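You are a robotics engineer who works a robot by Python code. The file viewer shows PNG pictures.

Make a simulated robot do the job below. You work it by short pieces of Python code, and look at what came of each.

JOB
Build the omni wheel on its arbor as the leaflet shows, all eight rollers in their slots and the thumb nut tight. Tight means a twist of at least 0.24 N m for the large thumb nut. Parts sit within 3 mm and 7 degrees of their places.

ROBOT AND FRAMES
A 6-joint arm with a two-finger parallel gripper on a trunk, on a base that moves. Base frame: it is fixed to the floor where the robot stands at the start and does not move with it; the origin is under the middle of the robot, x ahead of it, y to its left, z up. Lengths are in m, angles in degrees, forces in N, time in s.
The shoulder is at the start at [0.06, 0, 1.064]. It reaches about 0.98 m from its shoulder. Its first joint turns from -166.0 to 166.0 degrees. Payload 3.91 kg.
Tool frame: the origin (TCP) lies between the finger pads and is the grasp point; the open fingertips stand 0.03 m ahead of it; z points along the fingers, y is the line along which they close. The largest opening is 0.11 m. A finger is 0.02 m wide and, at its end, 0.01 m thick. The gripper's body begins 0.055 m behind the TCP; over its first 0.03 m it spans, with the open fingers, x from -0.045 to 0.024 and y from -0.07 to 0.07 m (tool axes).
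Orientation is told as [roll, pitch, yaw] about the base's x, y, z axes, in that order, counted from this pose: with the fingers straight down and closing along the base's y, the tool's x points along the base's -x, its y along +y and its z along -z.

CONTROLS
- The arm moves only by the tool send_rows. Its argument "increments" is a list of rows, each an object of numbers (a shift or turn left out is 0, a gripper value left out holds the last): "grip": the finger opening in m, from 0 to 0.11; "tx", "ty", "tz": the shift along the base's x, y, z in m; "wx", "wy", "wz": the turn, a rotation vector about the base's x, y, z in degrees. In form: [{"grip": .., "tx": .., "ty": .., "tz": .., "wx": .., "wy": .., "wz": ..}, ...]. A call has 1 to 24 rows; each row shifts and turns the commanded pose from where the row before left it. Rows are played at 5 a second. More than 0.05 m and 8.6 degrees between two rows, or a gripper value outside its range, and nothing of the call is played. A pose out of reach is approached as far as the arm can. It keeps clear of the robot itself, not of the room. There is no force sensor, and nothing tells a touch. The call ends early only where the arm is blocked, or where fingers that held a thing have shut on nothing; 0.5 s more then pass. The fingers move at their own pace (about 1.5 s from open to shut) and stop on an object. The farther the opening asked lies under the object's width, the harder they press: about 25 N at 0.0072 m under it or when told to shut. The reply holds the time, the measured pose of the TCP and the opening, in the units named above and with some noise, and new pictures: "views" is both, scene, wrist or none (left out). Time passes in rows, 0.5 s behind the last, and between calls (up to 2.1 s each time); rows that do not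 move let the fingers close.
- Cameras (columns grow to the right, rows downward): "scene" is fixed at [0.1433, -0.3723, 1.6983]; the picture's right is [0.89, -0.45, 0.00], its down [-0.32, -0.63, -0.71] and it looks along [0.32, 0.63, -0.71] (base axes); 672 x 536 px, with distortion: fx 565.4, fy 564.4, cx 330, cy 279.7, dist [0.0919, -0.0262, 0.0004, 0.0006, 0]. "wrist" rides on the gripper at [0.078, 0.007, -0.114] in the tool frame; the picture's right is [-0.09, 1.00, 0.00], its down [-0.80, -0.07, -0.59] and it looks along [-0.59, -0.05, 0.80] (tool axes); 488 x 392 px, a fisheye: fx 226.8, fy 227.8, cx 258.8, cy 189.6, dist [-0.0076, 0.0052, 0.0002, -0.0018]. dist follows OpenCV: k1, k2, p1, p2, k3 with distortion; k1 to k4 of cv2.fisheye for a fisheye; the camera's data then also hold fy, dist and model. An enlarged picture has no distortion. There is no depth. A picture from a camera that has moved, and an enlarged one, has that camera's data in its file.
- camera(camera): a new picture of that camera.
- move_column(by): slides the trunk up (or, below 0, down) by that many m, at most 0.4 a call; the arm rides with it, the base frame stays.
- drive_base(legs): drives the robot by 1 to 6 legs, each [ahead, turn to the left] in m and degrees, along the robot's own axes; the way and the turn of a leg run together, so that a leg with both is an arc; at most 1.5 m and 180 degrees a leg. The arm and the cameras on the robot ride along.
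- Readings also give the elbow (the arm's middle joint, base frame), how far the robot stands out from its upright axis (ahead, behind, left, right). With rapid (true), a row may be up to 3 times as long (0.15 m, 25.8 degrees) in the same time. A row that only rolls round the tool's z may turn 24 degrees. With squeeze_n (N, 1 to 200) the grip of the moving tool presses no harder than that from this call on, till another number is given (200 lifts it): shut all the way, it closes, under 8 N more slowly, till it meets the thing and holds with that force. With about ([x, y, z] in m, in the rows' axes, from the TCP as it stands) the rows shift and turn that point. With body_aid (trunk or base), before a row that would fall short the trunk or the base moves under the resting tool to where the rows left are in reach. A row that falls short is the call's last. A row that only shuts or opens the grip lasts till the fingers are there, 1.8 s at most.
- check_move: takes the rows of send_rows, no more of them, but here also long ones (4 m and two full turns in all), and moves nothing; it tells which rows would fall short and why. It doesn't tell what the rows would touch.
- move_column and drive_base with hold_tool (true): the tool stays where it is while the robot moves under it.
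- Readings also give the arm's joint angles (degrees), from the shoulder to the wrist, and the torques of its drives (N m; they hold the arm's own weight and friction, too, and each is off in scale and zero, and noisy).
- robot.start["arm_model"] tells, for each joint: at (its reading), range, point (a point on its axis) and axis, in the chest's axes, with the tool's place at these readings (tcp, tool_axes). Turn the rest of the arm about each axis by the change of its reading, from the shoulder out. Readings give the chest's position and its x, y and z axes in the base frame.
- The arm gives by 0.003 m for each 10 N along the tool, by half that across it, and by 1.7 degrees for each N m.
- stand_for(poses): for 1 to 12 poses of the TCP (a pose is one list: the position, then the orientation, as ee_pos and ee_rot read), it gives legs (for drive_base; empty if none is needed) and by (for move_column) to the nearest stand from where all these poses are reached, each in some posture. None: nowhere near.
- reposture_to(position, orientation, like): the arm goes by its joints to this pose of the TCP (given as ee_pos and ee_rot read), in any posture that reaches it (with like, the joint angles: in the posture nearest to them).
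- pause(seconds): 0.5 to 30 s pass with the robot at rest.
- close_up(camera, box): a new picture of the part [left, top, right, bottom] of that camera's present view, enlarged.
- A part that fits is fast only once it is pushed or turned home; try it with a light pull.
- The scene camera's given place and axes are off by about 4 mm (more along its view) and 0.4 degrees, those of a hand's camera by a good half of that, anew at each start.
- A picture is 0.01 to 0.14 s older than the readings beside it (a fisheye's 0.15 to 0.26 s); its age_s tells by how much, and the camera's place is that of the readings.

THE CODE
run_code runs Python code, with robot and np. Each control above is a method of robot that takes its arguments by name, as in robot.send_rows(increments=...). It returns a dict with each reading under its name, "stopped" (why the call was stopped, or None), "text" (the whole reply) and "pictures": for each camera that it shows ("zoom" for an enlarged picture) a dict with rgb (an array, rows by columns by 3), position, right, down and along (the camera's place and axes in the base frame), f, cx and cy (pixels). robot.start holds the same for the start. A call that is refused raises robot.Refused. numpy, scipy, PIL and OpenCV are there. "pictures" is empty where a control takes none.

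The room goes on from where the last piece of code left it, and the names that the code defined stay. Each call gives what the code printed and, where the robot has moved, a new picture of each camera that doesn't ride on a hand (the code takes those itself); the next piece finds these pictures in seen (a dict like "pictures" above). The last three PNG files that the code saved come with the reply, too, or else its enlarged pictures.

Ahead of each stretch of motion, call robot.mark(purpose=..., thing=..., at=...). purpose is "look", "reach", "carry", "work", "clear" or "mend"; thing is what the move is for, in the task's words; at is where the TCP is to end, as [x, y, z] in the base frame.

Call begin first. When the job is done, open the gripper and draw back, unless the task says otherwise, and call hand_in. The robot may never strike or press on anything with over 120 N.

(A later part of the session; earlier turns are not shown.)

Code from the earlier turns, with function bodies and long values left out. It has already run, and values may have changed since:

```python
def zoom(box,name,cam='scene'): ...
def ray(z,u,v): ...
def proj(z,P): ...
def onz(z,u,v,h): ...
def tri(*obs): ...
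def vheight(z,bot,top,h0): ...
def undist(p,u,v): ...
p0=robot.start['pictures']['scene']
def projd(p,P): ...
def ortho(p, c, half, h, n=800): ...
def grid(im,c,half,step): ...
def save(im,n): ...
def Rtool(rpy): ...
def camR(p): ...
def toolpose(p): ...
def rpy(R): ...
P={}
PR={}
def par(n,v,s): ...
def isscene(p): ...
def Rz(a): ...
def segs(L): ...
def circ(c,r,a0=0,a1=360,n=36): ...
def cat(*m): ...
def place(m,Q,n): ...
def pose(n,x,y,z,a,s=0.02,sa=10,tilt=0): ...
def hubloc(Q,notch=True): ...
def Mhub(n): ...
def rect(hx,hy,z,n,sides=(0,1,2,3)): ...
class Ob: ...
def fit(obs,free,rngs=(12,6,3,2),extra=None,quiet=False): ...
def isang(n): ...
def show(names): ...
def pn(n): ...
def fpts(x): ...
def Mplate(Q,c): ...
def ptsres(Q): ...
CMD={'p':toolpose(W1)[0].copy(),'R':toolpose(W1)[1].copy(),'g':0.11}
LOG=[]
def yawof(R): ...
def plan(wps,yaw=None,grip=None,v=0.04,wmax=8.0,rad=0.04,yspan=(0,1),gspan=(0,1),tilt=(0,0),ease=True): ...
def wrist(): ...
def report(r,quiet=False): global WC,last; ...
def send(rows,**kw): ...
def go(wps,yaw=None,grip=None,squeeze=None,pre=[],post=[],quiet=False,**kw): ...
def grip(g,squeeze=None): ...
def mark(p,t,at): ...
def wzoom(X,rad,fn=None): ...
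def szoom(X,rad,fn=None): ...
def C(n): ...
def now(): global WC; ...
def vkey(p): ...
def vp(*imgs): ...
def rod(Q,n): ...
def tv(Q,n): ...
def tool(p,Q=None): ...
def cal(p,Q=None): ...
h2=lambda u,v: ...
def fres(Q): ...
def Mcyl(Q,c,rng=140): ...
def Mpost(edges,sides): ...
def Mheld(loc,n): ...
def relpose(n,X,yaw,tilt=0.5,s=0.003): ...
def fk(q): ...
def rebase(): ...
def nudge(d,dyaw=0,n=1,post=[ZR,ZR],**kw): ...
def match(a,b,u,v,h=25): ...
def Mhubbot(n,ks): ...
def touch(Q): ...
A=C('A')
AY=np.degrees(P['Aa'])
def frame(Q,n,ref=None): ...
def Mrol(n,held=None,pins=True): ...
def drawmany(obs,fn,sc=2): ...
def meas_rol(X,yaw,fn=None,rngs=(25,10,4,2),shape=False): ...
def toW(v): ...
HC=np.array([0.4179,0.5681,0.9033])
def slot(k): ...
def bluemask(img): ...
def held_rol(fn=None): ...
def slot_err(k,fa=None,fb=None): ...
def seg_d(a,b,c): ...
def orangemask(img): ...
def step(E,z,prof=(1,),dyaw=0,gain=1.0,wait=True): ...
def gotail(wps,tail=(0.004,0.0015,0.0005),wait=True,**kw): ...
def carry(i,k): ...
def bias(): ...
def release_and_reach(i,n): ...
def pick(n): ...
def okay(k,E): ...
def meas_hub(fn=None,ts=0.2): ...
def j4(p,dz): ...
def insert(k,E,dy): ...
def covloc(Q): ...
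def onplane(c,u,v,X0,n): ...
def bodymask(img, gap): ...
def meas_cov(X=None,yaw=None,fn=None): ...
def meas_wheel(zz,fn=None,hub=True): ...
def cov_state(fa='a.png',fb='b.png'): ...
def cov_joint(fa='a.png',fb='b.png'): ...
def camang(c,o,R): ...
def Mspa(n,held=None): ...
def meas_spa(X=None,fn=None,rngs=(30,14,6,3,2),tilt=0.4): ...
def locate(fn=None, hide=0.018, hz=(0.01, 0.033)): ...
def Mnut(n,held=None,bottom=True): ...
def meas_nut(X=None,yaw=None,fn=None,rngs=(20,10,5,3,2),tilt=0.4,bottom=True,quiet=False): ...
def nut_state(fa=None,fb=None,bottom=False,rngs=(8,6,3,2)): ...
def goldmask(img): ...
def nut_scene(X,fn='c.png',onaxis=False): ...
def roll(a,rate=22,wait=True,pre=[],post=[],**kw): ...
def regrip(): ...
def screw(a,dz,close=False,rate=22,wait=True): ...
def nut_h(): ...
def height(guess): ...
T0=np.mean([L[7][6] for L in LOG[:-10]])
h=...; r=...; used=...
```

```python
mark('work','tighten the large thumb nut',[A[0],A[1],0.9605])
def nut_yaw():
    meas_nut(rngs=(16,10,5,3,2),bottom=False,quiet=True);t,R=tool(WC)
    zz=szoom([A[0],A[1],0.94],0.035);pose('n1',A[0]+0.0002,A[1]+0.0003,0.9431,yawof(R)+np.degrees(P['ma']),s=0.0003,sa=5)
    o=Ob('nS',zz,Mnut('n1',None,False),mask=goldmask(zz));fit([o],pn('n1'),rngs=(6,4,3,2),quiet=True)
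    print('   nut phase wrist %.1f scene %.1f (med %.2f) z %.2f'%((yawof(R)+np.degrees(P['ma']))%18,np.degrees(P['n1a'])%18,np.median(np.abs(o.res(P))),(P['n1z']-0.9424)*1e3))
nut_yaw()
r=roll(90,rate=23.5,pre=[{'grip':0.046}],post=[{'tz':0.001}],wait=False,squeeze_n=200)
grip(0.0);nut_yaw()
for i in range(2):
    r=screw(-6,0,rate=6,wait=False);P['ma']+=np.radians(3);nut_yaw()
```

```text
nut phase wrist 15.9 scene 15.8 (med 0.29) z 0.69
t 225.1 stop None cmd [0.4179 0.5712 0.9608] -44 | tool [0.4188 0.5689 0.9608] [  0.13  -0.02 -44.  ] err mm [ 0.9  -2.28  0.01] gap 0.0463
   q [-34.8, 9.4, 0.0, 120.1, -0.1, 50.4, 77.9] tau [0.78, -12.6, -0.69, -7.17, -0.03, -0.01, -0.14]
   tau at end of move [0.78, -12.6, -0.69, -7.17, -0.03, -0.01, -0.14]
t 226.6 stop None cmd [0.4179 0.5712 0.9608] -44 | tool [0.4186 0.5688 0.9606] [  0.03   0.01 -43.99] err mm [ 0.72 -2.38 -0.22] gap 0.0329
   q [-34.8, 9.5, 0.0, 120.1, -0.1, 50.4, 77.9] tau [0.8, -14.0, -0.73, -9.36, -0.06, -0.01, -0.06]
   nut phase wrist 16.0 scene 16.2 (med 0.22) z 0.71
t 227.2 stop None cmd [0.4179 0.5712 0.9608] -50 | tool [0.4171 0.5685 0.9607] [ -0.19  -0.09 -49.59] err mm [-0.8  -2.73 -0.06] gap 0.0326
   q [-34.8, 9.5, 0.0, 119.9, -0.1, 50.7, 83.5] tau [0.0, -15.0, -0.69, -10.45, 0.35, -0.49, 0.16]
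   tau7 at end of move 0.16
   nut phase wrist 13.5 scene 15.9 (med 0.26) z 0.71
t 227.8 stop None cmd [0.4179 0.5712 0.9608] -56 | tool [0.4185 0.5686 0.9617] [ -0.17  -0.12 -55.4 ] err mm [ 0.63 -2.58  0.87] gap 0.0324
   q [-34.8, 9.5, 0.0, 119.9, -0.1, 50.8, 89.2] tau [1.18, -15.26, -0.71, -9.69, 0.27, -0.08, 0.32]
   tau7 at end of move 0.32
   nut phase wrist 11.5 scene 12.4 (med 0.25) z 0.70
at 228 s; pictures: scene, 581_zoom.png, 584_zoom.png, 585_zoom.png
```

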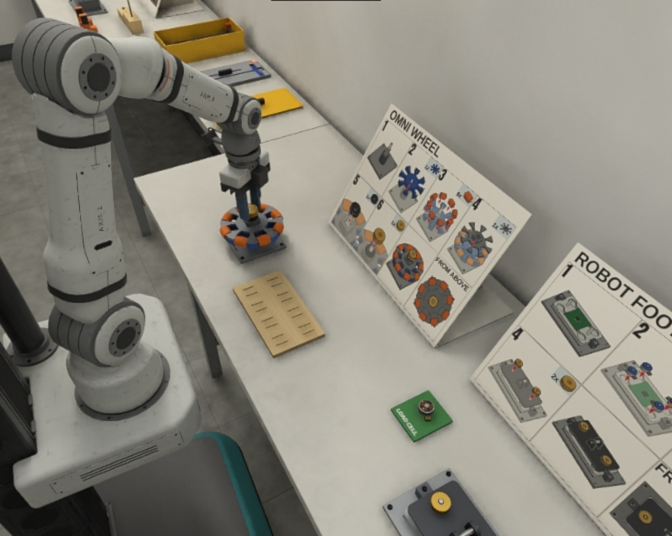

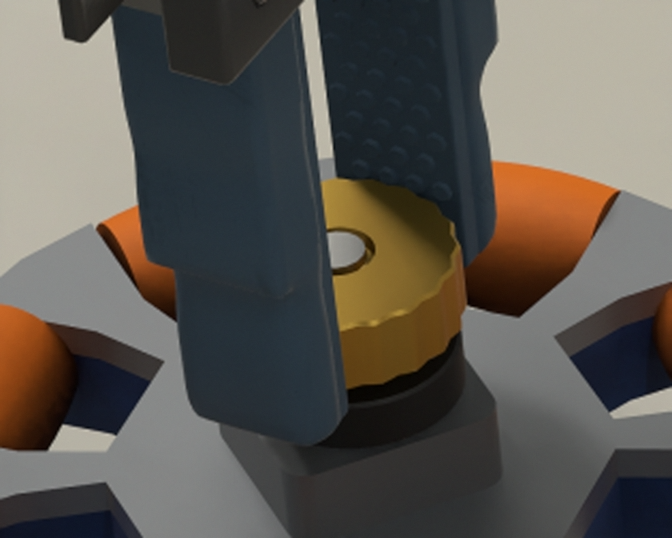

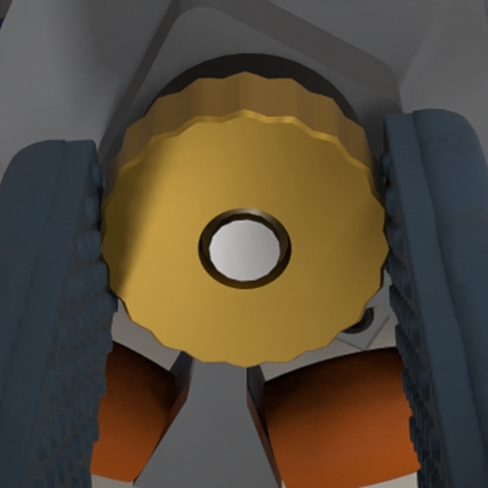

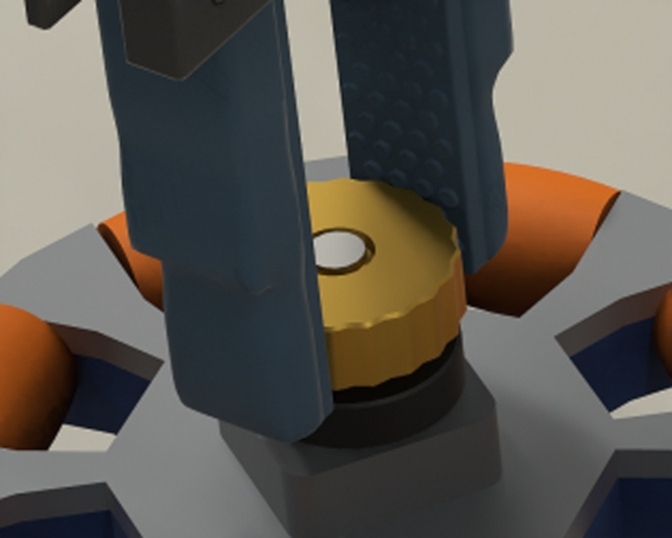

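```python
r=screw(-6,0,rate=6,wait=True);P['ma']+=np.radians(3);nut_yaw();print(r['joint torques'][6]-T0)
```

```text
t 228.8 stop None cmd [0.4179 0.5712 0.9608] -62 | tool [0.4182 0.569  0.9619] [ -0.24  -0.08 -61.51] err mm [ 0.35 -2.19  1.14] gap 0.0324
   q [-34.8, 9.5, 0.0, 119.9, -0.1, 50.8, 95.4] tau [1.0, -15.9, -0.7, -9.66, 0.07, -0.21, 0.21]
   tau7 at end of move 0.35
   nut phase wrist 6.6 scene 6.6 (med 0.27) z 0.68
0.33842105263157896
at 229 s; pictures: scene, 590_zoom.png, 591_zoom.png
```

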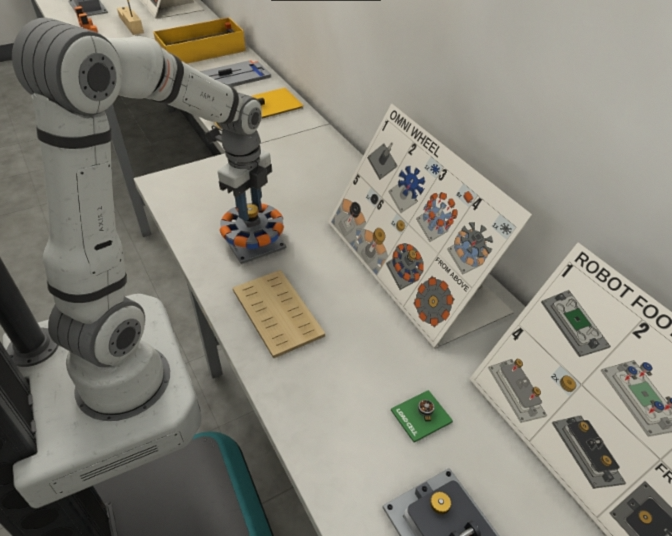

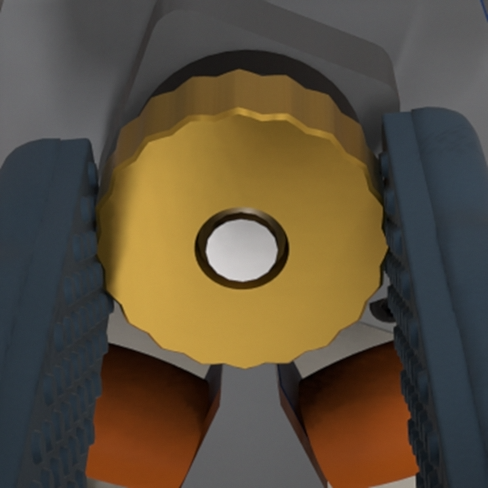

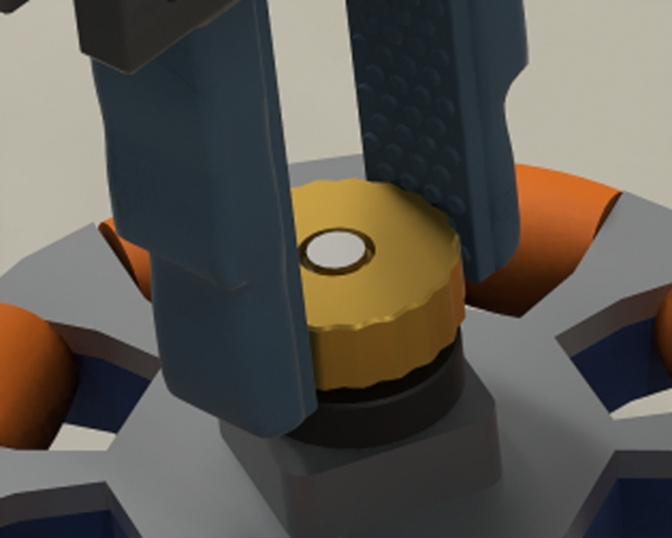

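```python
r=screw(-15,-0.0006,rate=5,wait=False);t1=r['joint torques'][6]-T0;nut_yaw()
print(t1)
```

```text
t 229.8 stop None cmd [0.4179 0.5712 0.9602] -77 | tool [0.4179 0.5691 0.9618] [ -0.33  -0.11 -76.34] err mm [ 0.08 -2.14  1.59] gap 0.0332
   q [-34.7, 9.5, 0.0, 119.9, 0.0, 50.8, 110.1] tau [0.96, -12.8, -0.69, -7.83, 0.26, 0.15, 0.2]
   tau7 at end of move 0.2
   nut phase wrist 2.6 scene 2.7 (med 0.24) z 0.67
0.32842105263157895
at 230 s; pictures: scene, 595_zoom.png, 596_zoom.png
```

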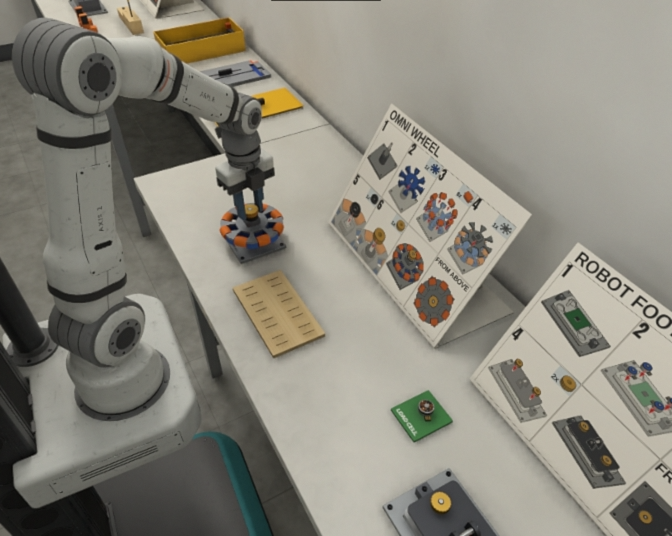

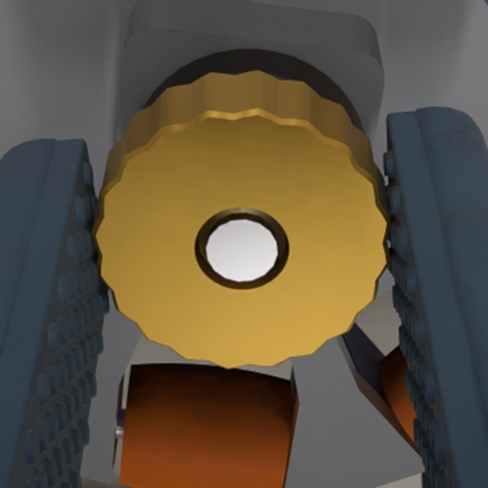

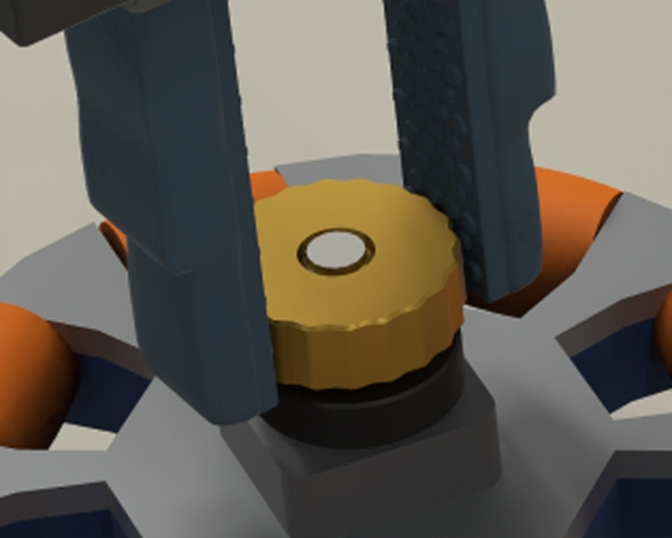

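```python
p=CMD['p'].copy()
mark('clear','large thumb nut',[0.37,0.63,1.09])
send([{'grip':0.06}])
go([[p[0],p[1],1.03],[0.37,0.63,1.09]],grip=0.11,gspan=(0.25,1),v=0.04,rad=0.03)
r=robot.pause(seconds=0.5);report(r)
zz=szoom(HC+[0,0,0.005],0.068,'a.png')
pose('c2',*A[:2],0.9083,AY,s=0.0004,tilt=1);PR['c2z']=(0.9083,0.002);oc=Ob('c2',zz,lambda Q,c:place(covloc(Q),Q,'c2'));fit([oc],pn('c2'),rngs=(8,5,3,2))
RO=meas_wheel(zz,hub=False)
z2=szoom([A[0],A[1],0.94],0.035);o=Ob('nS',z2,Mnut('n1',None,False),mask=goldmask(z2));fit([o],pn('n1'),rngs=(6,4,3,2));print('nut phase',np.degrees(P['n1a'])%18)
wzoom(HC,0.085,'b.png')
s1=robot.camera(camera='scene')['pictures']['scene']['rgb']
save(np.hstack([p0['rgb'],s1]),'c.png')
```

```text
t 232.6 stop None cmd [0.37 0.63 1.09] -77 | tool [0.3685 0.6291 1.0925] [ -0.02  -0.28 -77.07] err mm [-1.47 -0.94  2.49] gap 0.1099
   q [-45.6, 1.8, 0.0, 107.4, -0.2, 70.9, 121.8] tau [1.04, -11.07, -0.65, -8.55, 0.09, 0.16, -0.17]
t 233.1 stop None cmd [0.37 0.63 1.09] -77 | tool [0.3688 0.6289 1.0924] [ -0.05  -0.21 -77.09] err mm [-1.19 -1.13  2.4 ] gap 0.1099
   q [-45.5, 1.8, 0.0, 107.4, -0.2, 70.9, 121.7] tau [1.16, -11.36, -0.88, -8.58, 0.0, 0.05, -0.14]
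c2 n=177 med=0.13
c2x=418.20(0.11), c2y=568.11(0.36), c2z=908.16(0.30), c2a=1.98(0.08), c2rx=0.04(0.07), c2ry=-0.01(0.09)
0 n 7 rad/tang/z [ 0.05 -0.58 -3.05] yaw -0.25
1 n 7 rad/tang/z [-0.18 -1.62 -3.08] yaw -0.12
2 n 4 rad/tang/z [-0.38  0.47 -3.06] yaw 0.22
3 n 7 rad/tang/z [-0.66 -1.29 -2.9 ] yaw -0.25
4 n 8 rad/tang/z [ 0.21 -0.78 -2.92] yaw -0.29
5 n 4 rad/tang/z [-0.31 -0.43 -2.95] yaw -0.07
6 n 7 rad/tang/z [-0.03 -0.29 -2.99] yaw -0.02
7 n 7 rad/tang/z [ 0.47 -0.5  -3.06] yaw -0.17
nS n=94 med=0.23
n1x=418.31(0.07), n1y=568.45(0.23), n1z=943.07(0.18), n1a=-87.43(0.37), n1rx=-0.22(0.15), n1ry=0.07(0.22)
nut phase 2.572884132481107
at 233 s; pictures: scene, a.png, b.png, c.png
```

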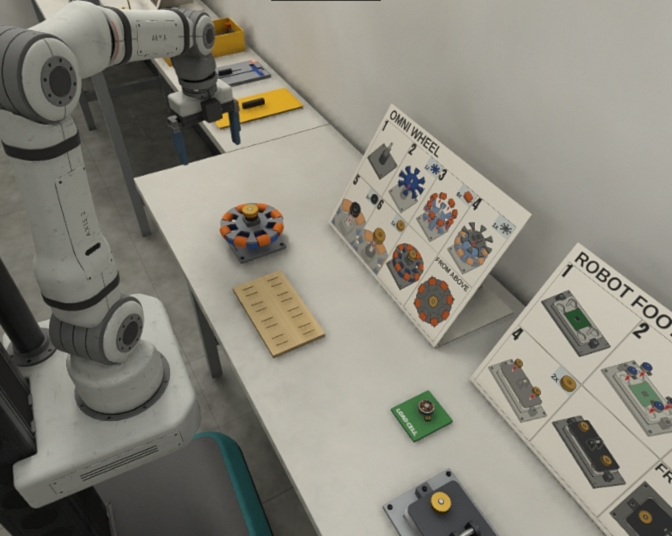

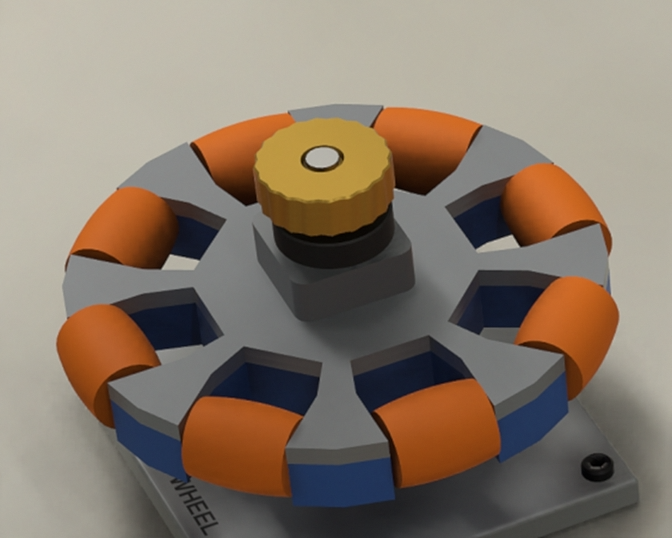

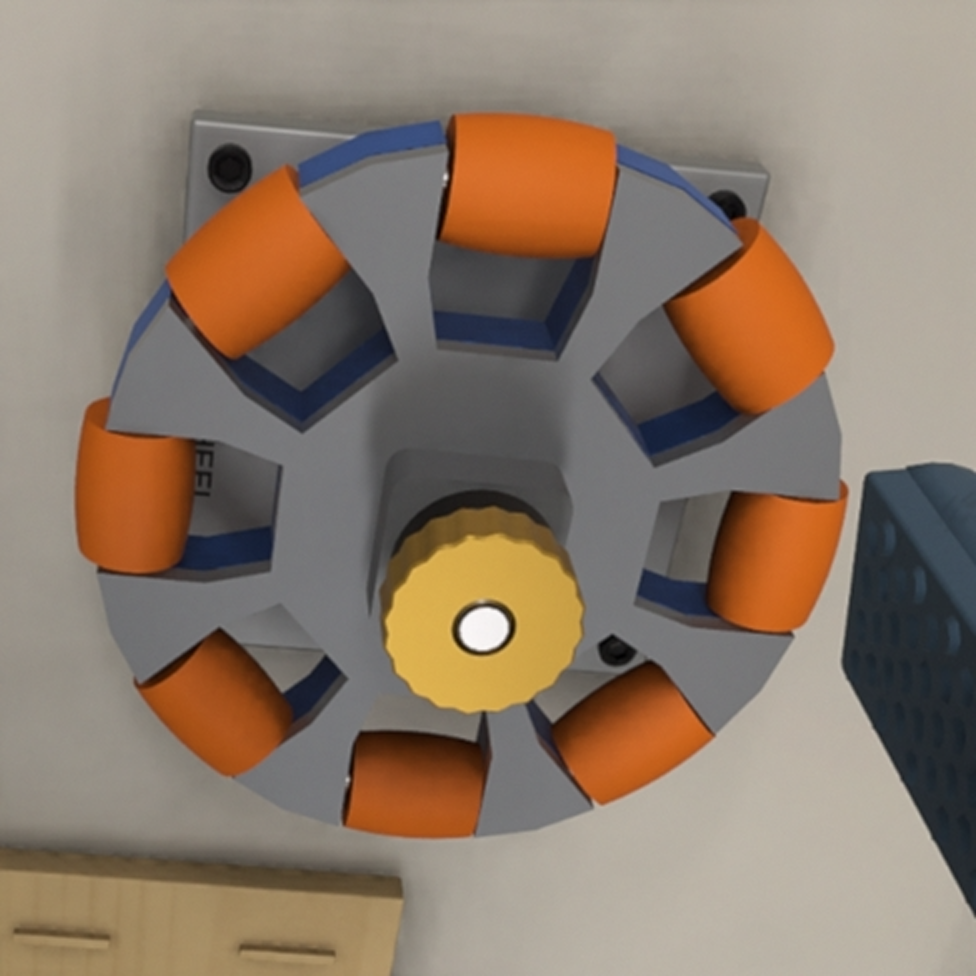

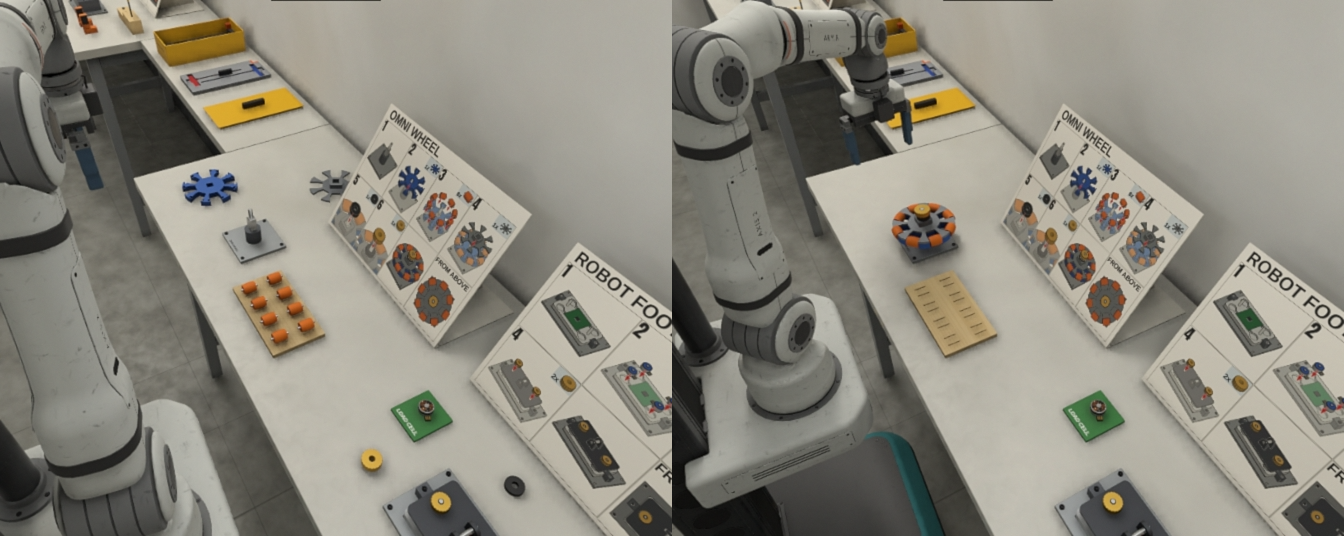

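Request:
hand_in()

```text
Handed in.
```

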